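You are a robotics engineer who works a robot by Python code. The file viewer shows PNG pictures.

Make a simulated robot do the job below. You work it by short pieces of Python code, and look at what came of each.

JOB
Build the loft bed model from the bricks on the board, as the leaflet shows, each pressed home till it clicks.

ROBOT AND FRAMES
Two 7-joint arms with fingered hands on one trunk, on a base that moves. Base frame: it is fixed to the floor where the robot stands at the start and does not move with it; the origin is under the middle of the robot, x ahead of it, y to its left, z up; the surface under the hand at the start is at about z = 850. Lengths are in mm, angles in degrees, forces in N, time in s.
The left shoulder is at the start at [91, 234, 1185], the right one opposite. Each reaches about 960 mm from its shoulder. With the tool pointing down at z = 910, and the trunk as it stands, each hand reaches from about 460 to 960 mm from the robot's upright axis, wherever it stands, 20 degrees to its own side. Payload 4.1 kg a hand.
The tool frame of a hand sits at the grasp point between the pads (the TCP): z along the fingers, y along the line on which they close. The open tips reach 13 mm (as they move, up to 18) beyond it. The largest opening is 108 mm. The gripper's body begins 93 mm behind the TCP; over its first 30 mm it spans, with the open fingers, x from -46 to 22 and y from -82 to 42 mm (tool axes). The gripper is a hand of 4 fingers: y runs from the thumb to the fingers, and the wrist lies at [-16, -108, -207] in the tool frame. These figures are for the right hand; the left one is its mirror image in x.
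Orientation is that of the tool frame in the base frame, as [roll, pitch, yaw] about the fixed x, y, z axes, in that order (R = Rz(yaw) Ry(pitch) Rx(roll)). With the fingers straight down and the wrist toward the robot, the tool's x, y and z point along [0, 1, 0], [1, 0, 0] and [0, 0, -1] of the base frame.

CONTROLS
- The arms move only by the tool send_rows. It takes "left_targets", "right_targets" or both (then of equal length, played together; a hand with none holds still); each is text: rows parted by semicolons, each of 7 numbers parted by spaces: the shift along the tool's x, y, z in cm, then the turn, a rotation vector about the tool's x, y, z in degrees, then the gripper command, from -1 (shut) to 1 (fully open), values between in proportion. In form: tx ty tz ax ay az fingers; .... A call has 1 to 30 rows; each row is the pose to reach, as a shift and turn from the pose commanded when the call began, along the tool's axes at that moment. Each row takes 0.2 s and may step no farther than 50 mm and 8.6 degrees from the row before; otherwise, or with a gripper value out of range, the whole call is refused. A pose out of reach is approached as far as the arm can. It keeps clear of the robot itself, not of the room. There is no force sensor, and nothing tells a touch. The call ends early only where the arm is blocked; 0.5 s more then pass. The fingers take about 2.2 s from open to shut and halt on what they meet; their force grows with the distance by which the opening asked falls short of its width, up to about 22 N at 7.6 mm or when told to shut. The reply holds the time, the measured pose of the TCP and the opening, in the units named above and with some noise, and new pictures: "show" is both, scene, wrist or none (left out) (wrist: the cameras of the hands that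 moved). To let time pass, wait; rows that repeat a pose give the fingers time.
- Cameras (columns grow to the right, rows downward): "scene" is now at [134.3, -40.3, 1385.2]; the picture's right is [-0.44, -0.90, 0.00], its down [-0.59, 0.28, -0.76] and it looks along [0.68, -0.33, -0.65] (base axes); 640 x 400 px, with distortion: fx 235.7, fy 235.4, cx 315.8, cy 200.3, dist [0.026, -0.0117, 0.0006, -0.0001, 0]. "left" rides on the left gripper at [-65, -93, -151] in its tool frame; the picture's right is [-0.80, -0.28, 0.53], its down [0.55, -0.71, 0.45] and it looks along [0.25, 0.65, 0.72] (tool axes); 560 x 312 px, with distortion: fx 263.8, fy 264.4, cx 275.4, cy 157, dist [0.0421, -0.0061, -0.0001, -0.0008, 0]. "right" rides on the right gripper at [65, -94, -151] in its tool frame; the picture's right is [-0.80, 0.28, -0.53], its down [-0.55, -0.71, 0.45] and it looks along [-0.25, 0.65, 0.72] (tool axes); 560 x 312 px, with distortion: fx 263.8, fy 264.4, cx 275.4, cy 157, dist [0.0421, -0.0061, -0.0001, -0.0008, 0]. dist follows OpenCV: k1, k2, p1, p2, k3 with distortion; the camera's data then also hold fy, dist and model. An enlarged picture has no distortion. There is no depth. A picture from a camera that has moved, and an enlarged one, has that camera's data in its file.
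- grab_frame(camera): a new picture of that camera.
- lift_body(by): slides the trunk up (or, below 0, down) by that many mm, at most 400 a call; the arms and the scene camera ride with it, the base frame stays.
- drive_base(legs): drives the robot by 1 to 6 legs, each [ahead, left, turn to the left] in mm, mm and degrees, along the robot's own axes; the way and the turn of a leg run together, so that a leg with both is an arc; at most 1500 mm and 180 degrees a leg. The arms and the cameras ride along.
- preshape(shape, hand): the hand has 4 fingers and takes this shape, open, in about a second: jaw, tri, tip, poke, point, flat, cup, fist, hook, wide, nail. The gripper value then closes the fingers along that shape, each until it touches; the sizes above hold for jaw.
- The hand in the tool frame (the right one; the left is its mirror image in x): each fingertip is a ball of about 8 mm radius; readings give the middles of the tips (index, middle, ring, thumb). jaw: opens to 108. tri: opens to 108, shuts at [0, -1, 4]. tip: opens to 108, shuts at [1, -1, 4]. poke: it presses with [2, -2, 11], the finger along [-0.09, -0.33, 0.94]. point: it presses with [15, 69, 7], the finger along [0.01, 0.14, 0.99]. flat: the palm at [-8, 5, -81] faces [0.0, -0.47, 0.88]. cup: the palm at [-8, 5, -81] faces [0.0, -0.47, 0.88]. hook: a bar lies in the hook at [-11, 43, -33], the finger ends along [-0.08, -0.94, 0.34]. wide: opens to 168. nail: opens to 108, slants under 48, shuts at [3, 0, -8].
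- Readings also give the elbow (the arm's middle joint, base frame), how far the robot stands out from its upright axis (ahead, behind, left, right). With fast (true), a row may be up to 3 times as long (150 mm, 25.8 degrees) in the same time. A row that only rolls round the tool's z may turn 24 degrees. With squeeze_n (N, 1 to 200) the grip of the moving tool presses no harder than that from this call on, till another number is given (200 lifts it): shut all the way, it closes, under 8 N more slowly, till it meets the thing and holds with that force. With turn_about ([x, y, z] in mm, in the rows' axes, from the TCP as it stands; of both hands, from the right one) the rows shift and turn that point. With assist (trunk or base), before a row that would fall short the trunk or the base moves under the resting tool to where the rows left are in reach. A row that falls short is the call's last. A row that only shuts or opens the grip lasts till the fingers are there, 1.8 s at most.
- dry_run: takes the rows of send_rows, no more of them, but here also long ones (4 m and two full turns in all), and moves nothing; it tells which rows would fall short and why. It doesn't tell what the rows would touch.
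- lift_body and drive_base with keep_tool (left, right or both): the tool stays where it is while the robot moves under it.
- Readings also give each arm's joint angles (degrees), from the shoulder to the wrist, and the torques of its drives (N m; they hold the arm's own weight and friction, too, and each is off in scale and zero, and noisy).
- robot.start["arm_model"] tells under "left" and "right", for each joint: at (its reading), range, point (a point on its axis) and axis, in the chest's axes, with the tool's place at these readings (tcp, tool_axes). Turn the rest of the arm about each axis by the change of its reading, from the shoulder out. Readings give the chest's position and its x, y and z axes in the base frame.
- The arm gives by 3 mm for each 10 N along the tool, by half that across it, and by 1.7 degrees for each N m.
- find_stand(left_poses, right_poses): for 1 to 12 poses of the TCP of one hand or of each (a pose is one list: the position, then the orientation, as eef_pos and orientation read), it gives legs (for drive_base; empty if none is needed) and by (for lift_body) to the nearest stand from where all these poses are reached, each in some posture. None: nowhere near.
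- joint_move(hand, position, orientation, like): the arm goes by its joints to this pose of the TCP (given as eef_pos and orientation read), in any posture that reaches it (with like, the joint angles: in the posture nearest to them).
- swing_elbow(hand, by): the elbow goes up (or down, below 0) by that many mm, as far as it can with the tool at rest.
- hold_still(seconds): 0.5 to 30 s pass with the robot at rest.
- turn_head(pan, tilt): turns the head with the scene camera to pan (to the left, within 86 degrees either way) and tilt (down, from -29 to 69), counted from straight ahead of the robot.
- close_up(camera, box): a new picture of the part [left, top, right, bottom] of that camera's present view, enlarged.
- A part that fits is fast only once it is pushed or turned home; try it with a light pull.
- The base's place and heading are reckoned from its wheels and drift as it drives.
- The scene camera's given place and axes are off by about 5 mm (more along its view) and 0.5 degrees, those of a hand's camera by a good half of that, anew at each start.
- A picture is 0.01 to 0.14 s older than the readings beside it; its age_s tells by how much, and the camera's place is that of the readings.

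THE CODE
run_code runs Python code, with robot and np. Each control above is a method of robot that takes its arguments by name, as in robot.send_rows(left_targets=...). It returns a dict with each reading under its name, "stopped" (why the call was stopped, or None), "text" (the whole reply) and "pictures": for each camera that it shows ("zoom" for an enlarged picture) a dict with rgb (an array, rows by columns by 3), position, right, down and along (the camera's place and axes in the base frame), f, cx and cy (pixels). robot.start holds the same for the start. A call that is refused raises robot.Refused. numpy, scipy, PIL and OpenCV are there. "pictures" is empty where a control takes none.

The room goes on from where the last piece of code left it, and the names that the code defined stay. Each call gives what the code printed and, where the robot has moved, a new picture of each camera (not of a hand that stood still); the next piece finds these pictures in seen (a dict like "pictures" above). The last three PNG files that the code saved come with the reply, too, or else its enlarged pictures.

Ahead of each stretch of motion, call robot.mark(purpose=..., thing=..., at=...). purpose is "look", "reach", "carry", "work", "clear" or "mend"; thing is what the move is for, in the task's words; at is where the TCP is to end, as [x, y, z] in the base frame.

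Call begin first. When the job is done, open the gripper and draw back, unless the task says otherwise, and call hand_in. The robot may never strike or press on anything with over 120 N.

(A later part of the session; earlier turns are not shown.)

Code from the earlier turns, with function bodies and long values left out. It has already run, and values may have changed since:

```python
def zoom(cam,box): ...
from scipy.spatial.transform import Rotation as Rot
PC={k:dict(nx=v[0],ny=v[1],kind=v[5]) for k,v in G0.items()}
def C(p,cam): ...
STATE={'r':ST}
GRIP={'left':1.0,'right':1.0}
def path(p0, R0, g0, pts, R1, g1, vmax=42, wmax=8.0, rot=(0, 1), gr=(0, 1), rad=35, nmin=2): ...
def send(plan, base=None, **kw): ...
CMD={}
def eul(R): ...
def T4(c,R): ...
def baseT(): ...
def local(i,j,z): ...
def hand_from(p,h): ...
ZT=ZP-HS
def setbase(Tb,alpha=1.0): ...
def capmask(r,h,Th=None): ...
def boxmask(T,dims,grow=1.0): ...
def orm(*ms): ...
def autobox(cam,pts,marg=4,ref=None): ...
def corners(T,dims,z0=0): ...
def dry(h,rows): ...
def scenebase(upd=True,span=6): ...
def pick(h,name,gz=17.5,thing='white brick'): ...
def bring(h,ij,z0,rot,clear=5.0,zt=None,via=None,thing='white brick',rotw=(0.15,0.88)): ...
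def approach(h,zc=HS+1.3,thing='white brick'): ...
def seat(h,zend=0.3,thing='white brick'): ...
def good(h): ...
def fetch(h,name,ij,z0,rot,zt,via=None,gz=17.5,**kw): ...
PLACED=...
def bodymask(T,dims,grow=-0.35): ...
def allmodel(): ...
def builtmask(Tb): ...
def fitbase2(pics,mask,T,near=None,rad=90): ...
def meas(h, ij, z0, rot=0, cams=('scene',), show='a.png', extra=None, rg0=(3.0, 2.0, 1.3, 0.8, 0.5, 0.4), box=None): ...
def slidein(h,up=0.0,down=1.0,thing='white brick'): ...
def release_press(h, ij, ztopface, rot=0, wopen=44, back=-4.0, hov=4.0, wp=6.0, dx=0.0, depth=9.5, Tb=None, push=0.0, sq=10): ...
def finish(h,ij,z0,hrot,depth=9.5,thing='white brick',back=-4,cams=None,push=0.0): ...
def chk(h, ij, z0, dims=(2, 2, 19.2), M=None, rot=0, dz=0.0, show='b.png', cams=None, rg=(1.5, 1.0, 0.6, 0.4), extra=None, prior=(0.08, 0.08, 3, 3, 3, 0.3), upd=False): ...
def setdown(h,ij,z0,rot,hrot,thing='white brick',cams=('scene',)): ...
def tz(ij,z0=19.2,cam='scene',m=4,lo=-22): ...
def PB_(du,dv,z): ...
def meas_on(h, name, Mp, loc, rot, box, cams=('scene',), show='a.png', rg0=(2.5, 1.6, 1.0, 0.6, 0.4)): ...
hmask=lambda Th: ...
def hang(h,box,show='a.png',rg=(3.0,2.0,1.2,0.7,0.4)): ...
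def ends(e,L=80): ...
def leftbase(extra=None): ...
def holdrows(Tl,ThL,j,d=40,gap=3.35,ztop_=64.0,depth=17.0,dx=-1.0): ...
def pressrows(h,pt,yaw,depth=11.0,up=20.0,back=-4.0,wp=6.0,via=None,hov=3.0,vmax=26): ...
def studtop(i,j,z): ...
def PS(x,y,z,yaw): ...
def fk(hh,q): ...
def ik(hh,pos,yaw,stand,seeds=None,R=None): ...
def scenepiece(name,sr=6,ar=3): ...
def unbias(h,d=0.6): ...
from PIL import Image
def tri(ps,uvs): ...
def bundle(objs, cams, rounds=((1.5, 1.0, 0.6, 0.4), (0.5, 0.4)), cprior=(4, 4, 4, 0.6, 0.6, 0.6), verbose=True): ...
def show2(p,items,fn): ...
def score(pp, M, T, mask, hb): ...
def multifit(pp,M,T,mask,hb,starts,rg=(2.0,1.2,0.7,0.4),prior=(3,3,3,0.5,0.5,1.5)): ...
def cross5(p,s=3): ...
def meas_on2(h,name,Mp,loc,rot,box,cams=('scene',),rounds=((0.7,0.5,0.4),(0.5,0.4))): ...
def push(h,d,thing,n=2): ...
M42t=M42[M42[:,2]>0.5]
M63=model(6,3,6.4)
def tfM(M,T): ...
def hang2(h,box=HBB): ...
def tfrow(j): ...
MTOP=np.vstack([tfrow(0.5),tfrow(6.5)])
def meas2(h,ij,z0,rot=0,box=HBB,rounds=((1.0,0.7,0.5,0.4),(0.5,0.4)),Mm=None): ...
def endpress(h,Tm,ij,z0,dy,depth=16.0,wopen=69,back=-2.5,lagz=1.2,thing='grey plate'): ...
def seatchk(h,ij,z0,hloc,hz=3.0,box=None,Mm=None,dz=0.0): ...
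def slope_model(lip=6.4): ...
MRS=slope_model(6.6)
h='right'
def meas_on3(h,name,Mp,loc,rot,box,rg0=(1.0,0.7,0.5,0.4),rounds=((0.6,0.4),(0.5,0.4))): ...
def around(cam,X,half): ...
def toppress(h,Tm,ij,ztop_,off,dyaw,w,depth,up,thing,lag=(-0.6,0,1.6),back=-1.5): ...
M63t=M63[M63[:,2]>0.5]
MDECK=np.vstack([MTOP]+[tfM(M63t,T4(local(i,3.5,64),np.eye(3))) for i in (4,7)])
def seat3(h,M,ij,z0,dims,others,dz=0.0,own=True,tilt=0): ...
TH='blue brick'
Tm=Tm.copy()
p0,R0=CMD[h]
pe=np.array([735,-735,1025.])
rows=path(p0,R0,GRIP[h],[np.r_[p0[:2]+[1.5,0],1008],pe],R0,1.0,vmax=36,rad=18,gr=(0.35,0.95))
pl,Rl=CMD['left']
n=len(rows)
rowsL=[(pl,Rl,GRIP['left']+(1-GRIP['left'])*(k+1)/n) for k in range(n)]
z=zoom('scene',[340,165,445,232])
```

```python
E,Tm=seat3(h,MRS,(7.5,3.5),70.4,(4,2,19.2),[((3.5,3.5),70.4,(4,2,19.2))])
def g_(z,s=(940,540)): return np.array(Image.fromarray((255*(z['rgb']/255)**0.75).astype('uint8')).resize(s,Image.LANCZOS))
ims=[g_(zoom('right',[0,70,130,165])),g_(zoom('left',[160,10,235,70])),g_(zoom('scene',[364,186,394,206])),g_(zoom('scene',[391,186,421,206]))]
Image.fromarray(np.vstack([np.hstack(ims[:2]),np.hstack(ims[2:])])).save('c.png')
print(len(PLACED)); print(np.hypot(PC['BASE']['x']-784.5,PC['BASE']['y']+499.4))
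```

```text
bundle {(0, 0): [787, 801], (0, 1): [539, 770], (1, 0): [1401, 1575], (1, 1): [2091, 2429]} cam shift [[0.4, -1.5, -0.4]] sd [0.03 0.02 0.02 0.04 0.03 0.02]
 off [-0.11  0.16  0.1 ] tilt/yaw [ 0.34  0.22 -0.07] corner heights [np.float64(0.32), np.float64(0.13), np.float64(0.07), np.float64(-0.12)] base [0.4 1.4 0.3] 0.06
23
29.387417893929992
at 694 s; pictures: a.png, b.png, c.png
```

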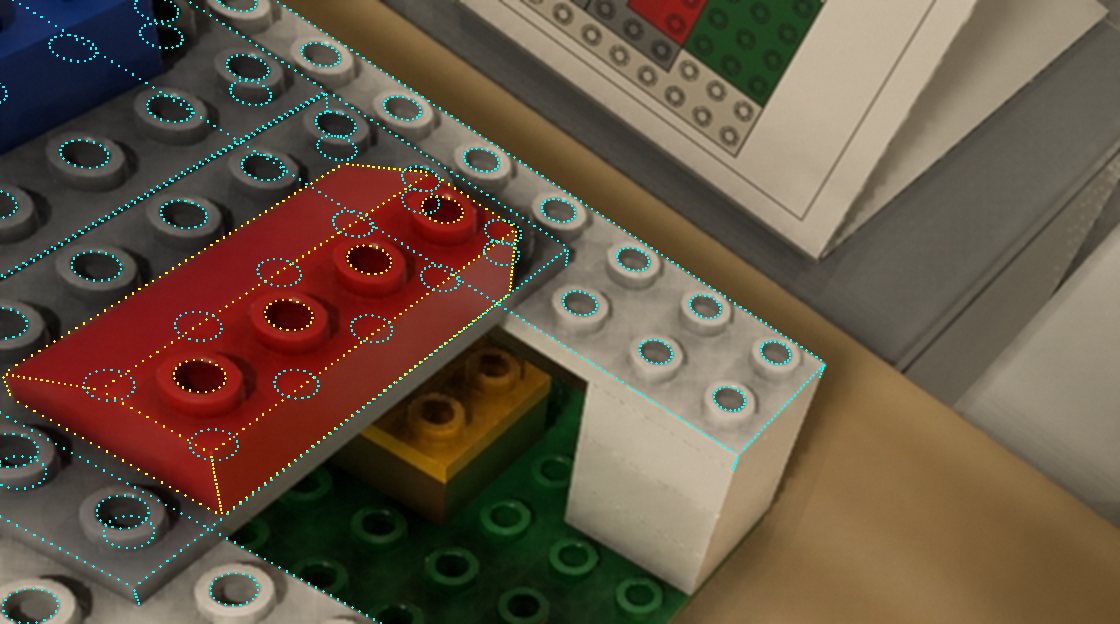

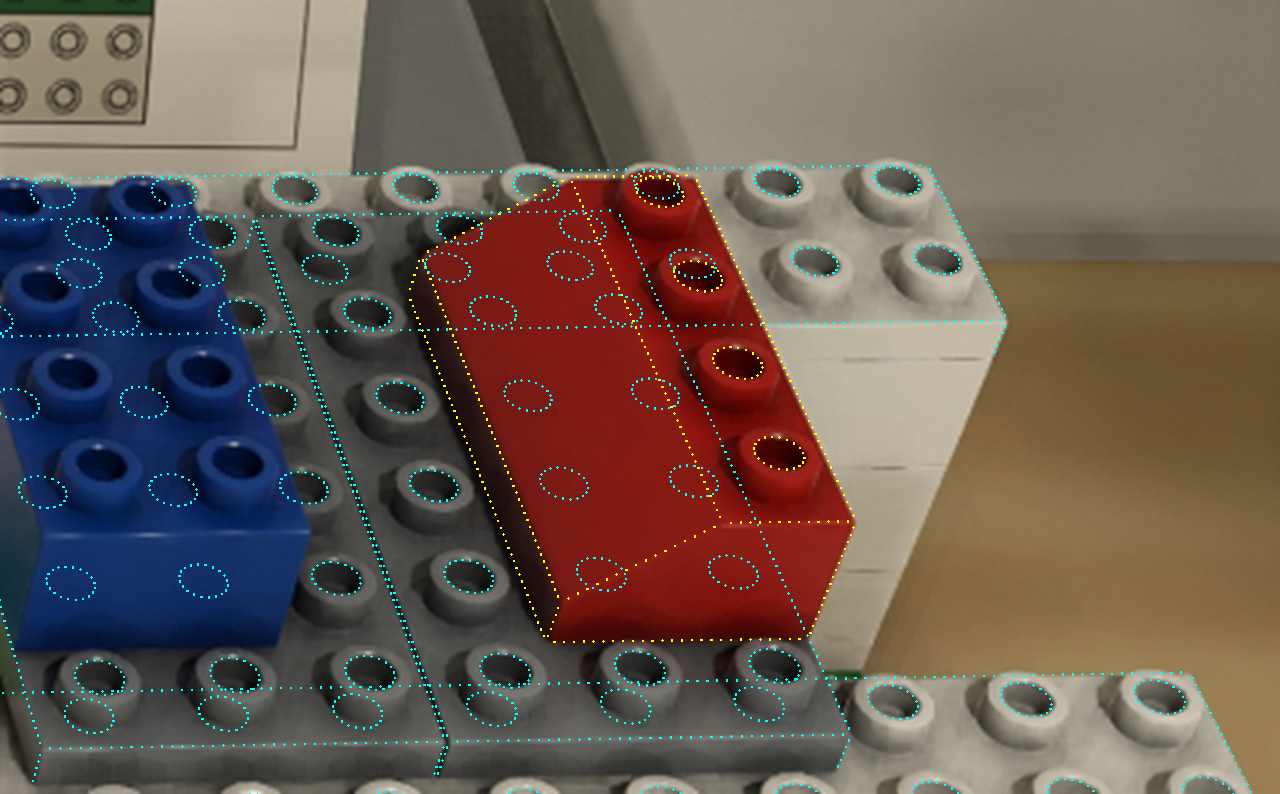

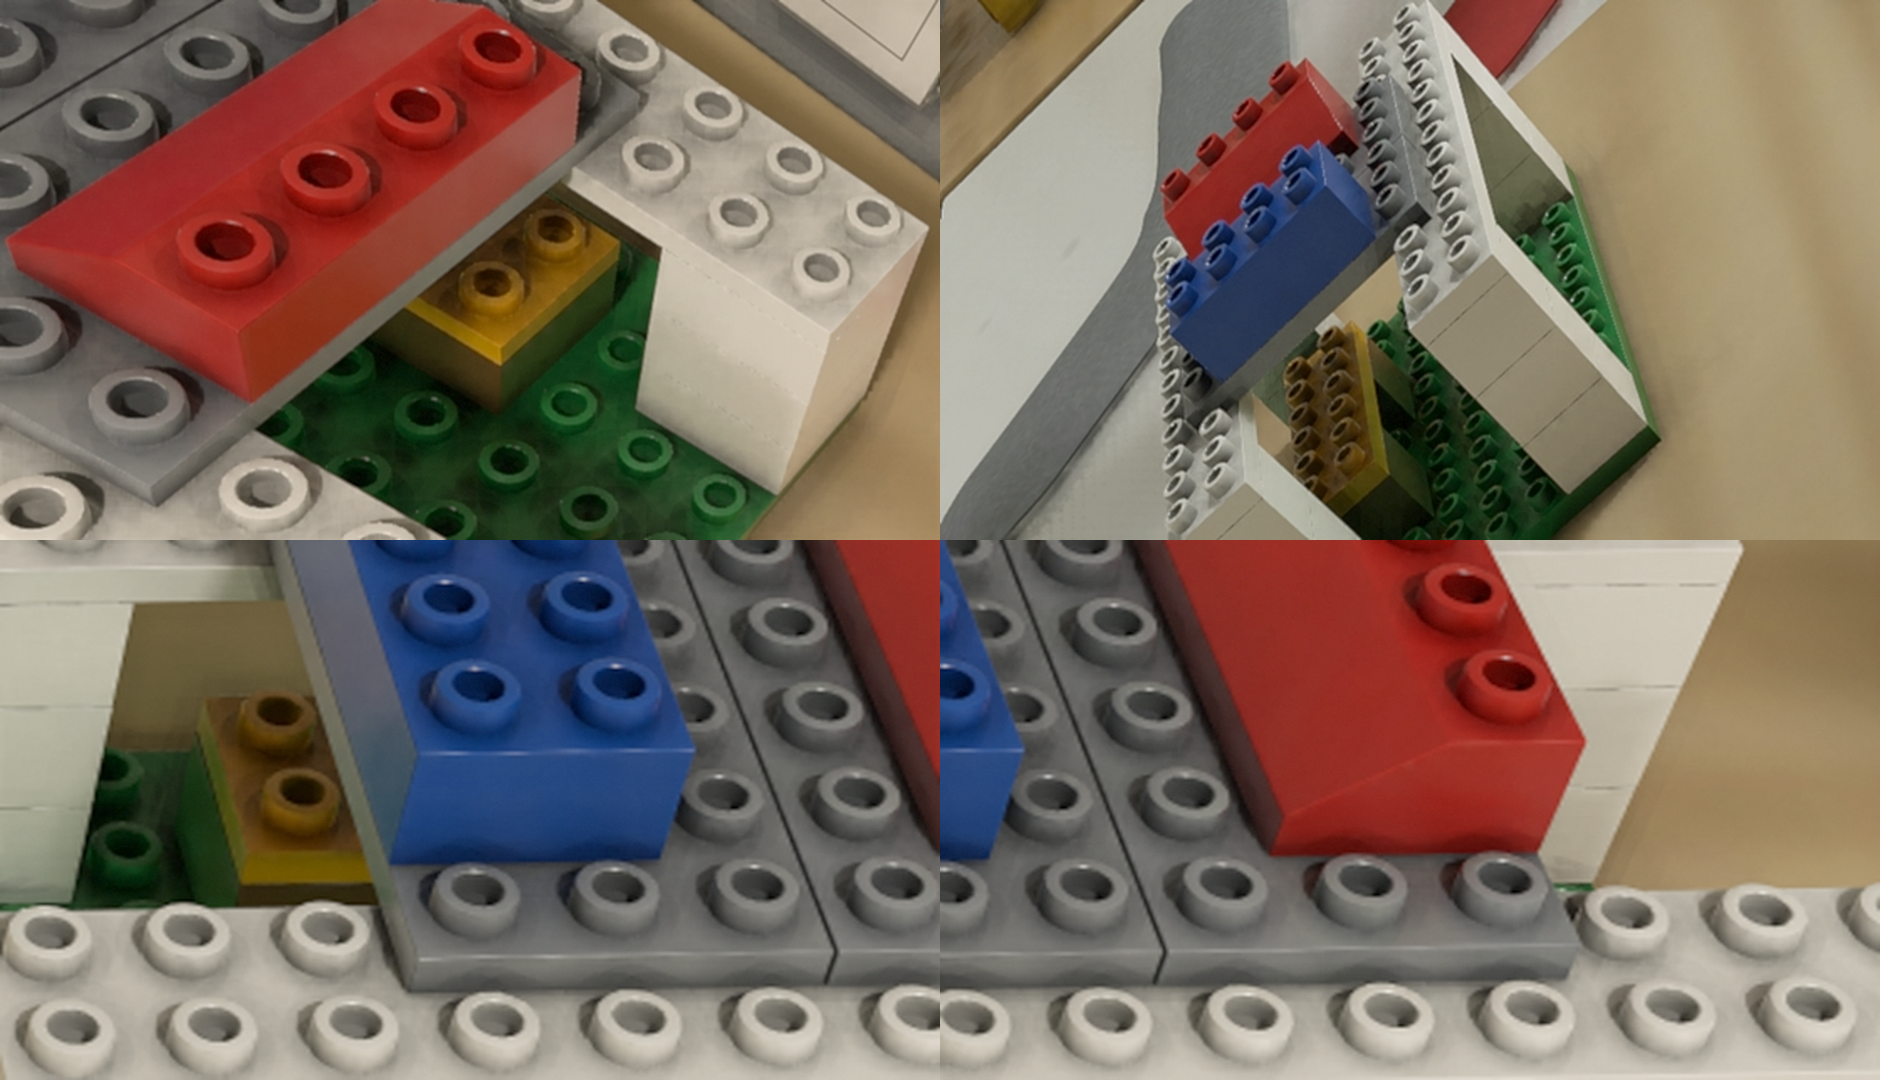

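```python
for q in PLACED: print(q)
z=zoom('scene',[298,90,366,122]); Image.fromarray(z['rgb']).resize((1600,992),Image.LANCZOS).save('a.png')
r=STATE['r']; print(r['left_eef_pos'],r['left_grip_width'],r['right_eef_pos'],r['right_grip_width'])
```

```text
((5.5, 3.5), -6.4, (8, 12, 6.4), 0)
((3.5, 5.5), 0, (2, 2, 19.2), 0)
((7.5, 5.5), 0, (2, 2, 19.2), 0)
((5.5, 1.5), 0, (2, 2, 19.2), 0)
((5.5, 5.5), 19.2, (6, 2, 6.4), 90)
((0.5, 0.5), 0, (2, 2, 19.2), 0)
((0.5, 6.5), 0, (2, 2, 19.2), 0)
((10.5, 0.5), 0, (2, 2, 19.2), 0)
((10.5, 6.5), 0, (2, 2, 19.2), 0)
((10.5, 0.5), 19.2, (2, 2, 19.2), 0)
((0.5, 6.5), 19.2, (2, 2, 19.2), 0)
((10.5, 6.5), 19.2, (2, 2, 19.2), 0)
((0.5, 0.5), 19.2, (2, 2, 19.2), 0)
((10.5, 6.5), 38.4, (2, 2, 19.2), 0)
((10.5, 0.5), 38.4, (2, 2, 19.2), 0)
((0.5, 6.5), 38.4, (2, 2, 19.2), 0)
((0.5, 0.5), 38.4, (2, 2, 19.2), 0)
((5.5, 0.5), 57.6, (2, 12, 6.4), 0)
((5.5, 6.5), 57.6, (2, 12, 6.4), 0)
((4, 3.5), 64.0, (6, 3, 6.4), 0)
((7, 3.5), 64.0, (6, 3, 6.4), 0)
((7.5, 3.5), 70.4, (4, 2, 19.2), 0)
((3.5, 3.5), 70.4, (4, 2, 19.2), 0)
[644.6, 145.9, 1028.0] 104.5 [733.0, -735.2, 1026.9] 104.9
at 694 s; pictures: a.png
```

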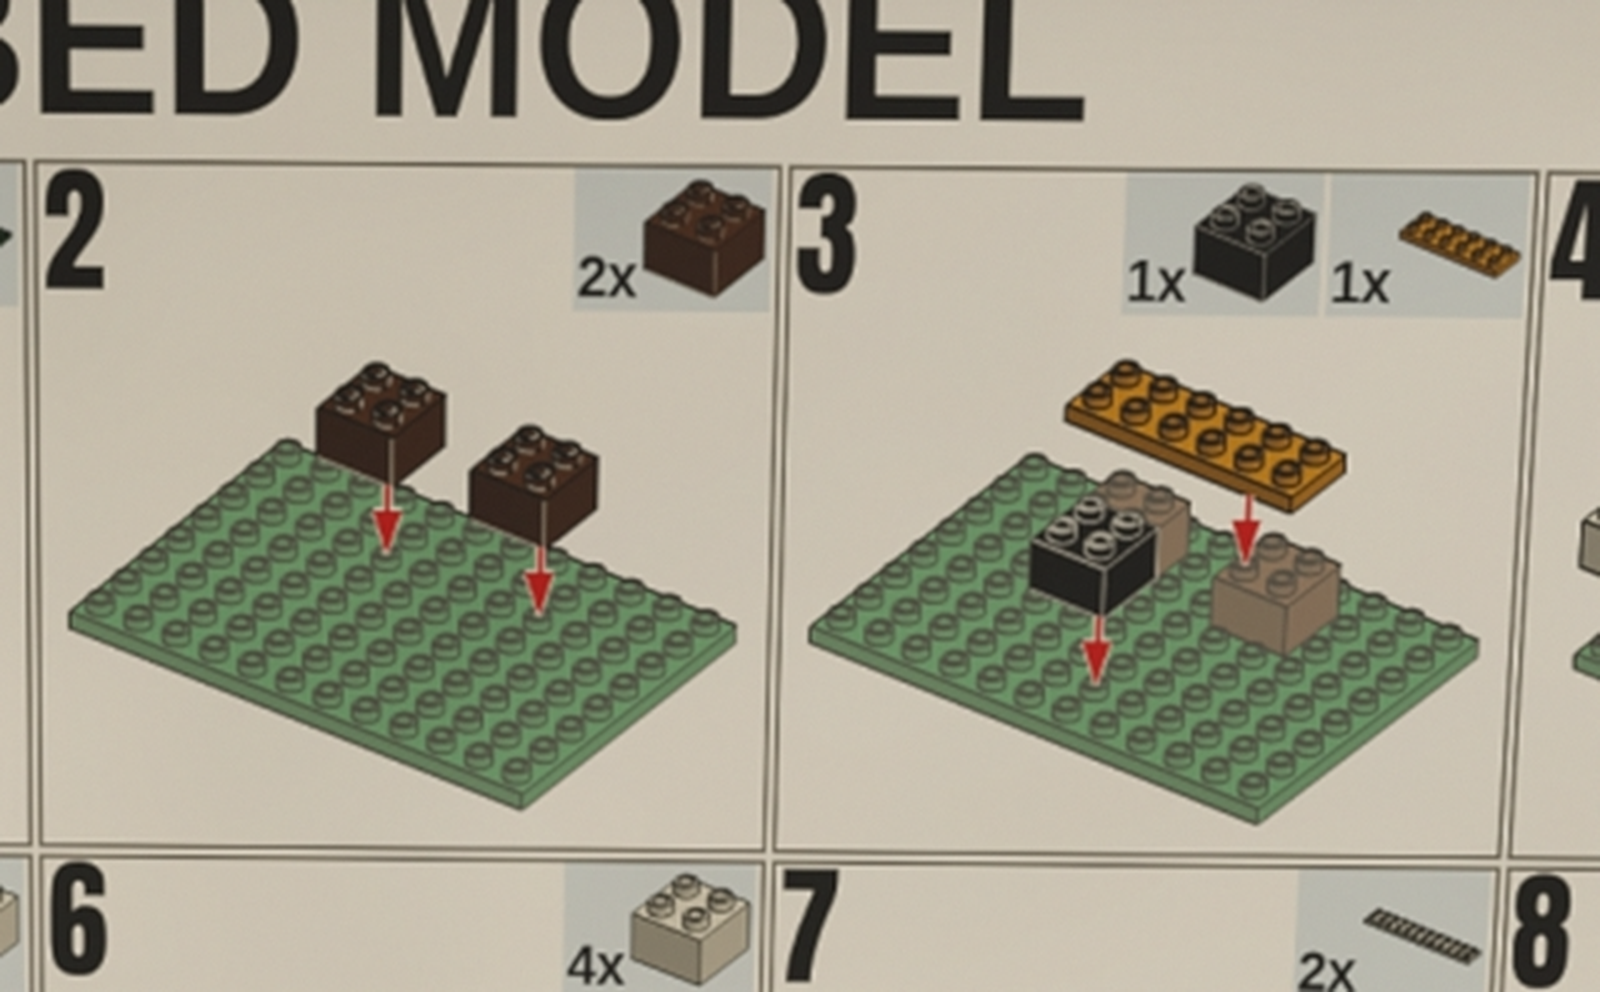

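Request:
hand_in()

```text
Handed in.
```

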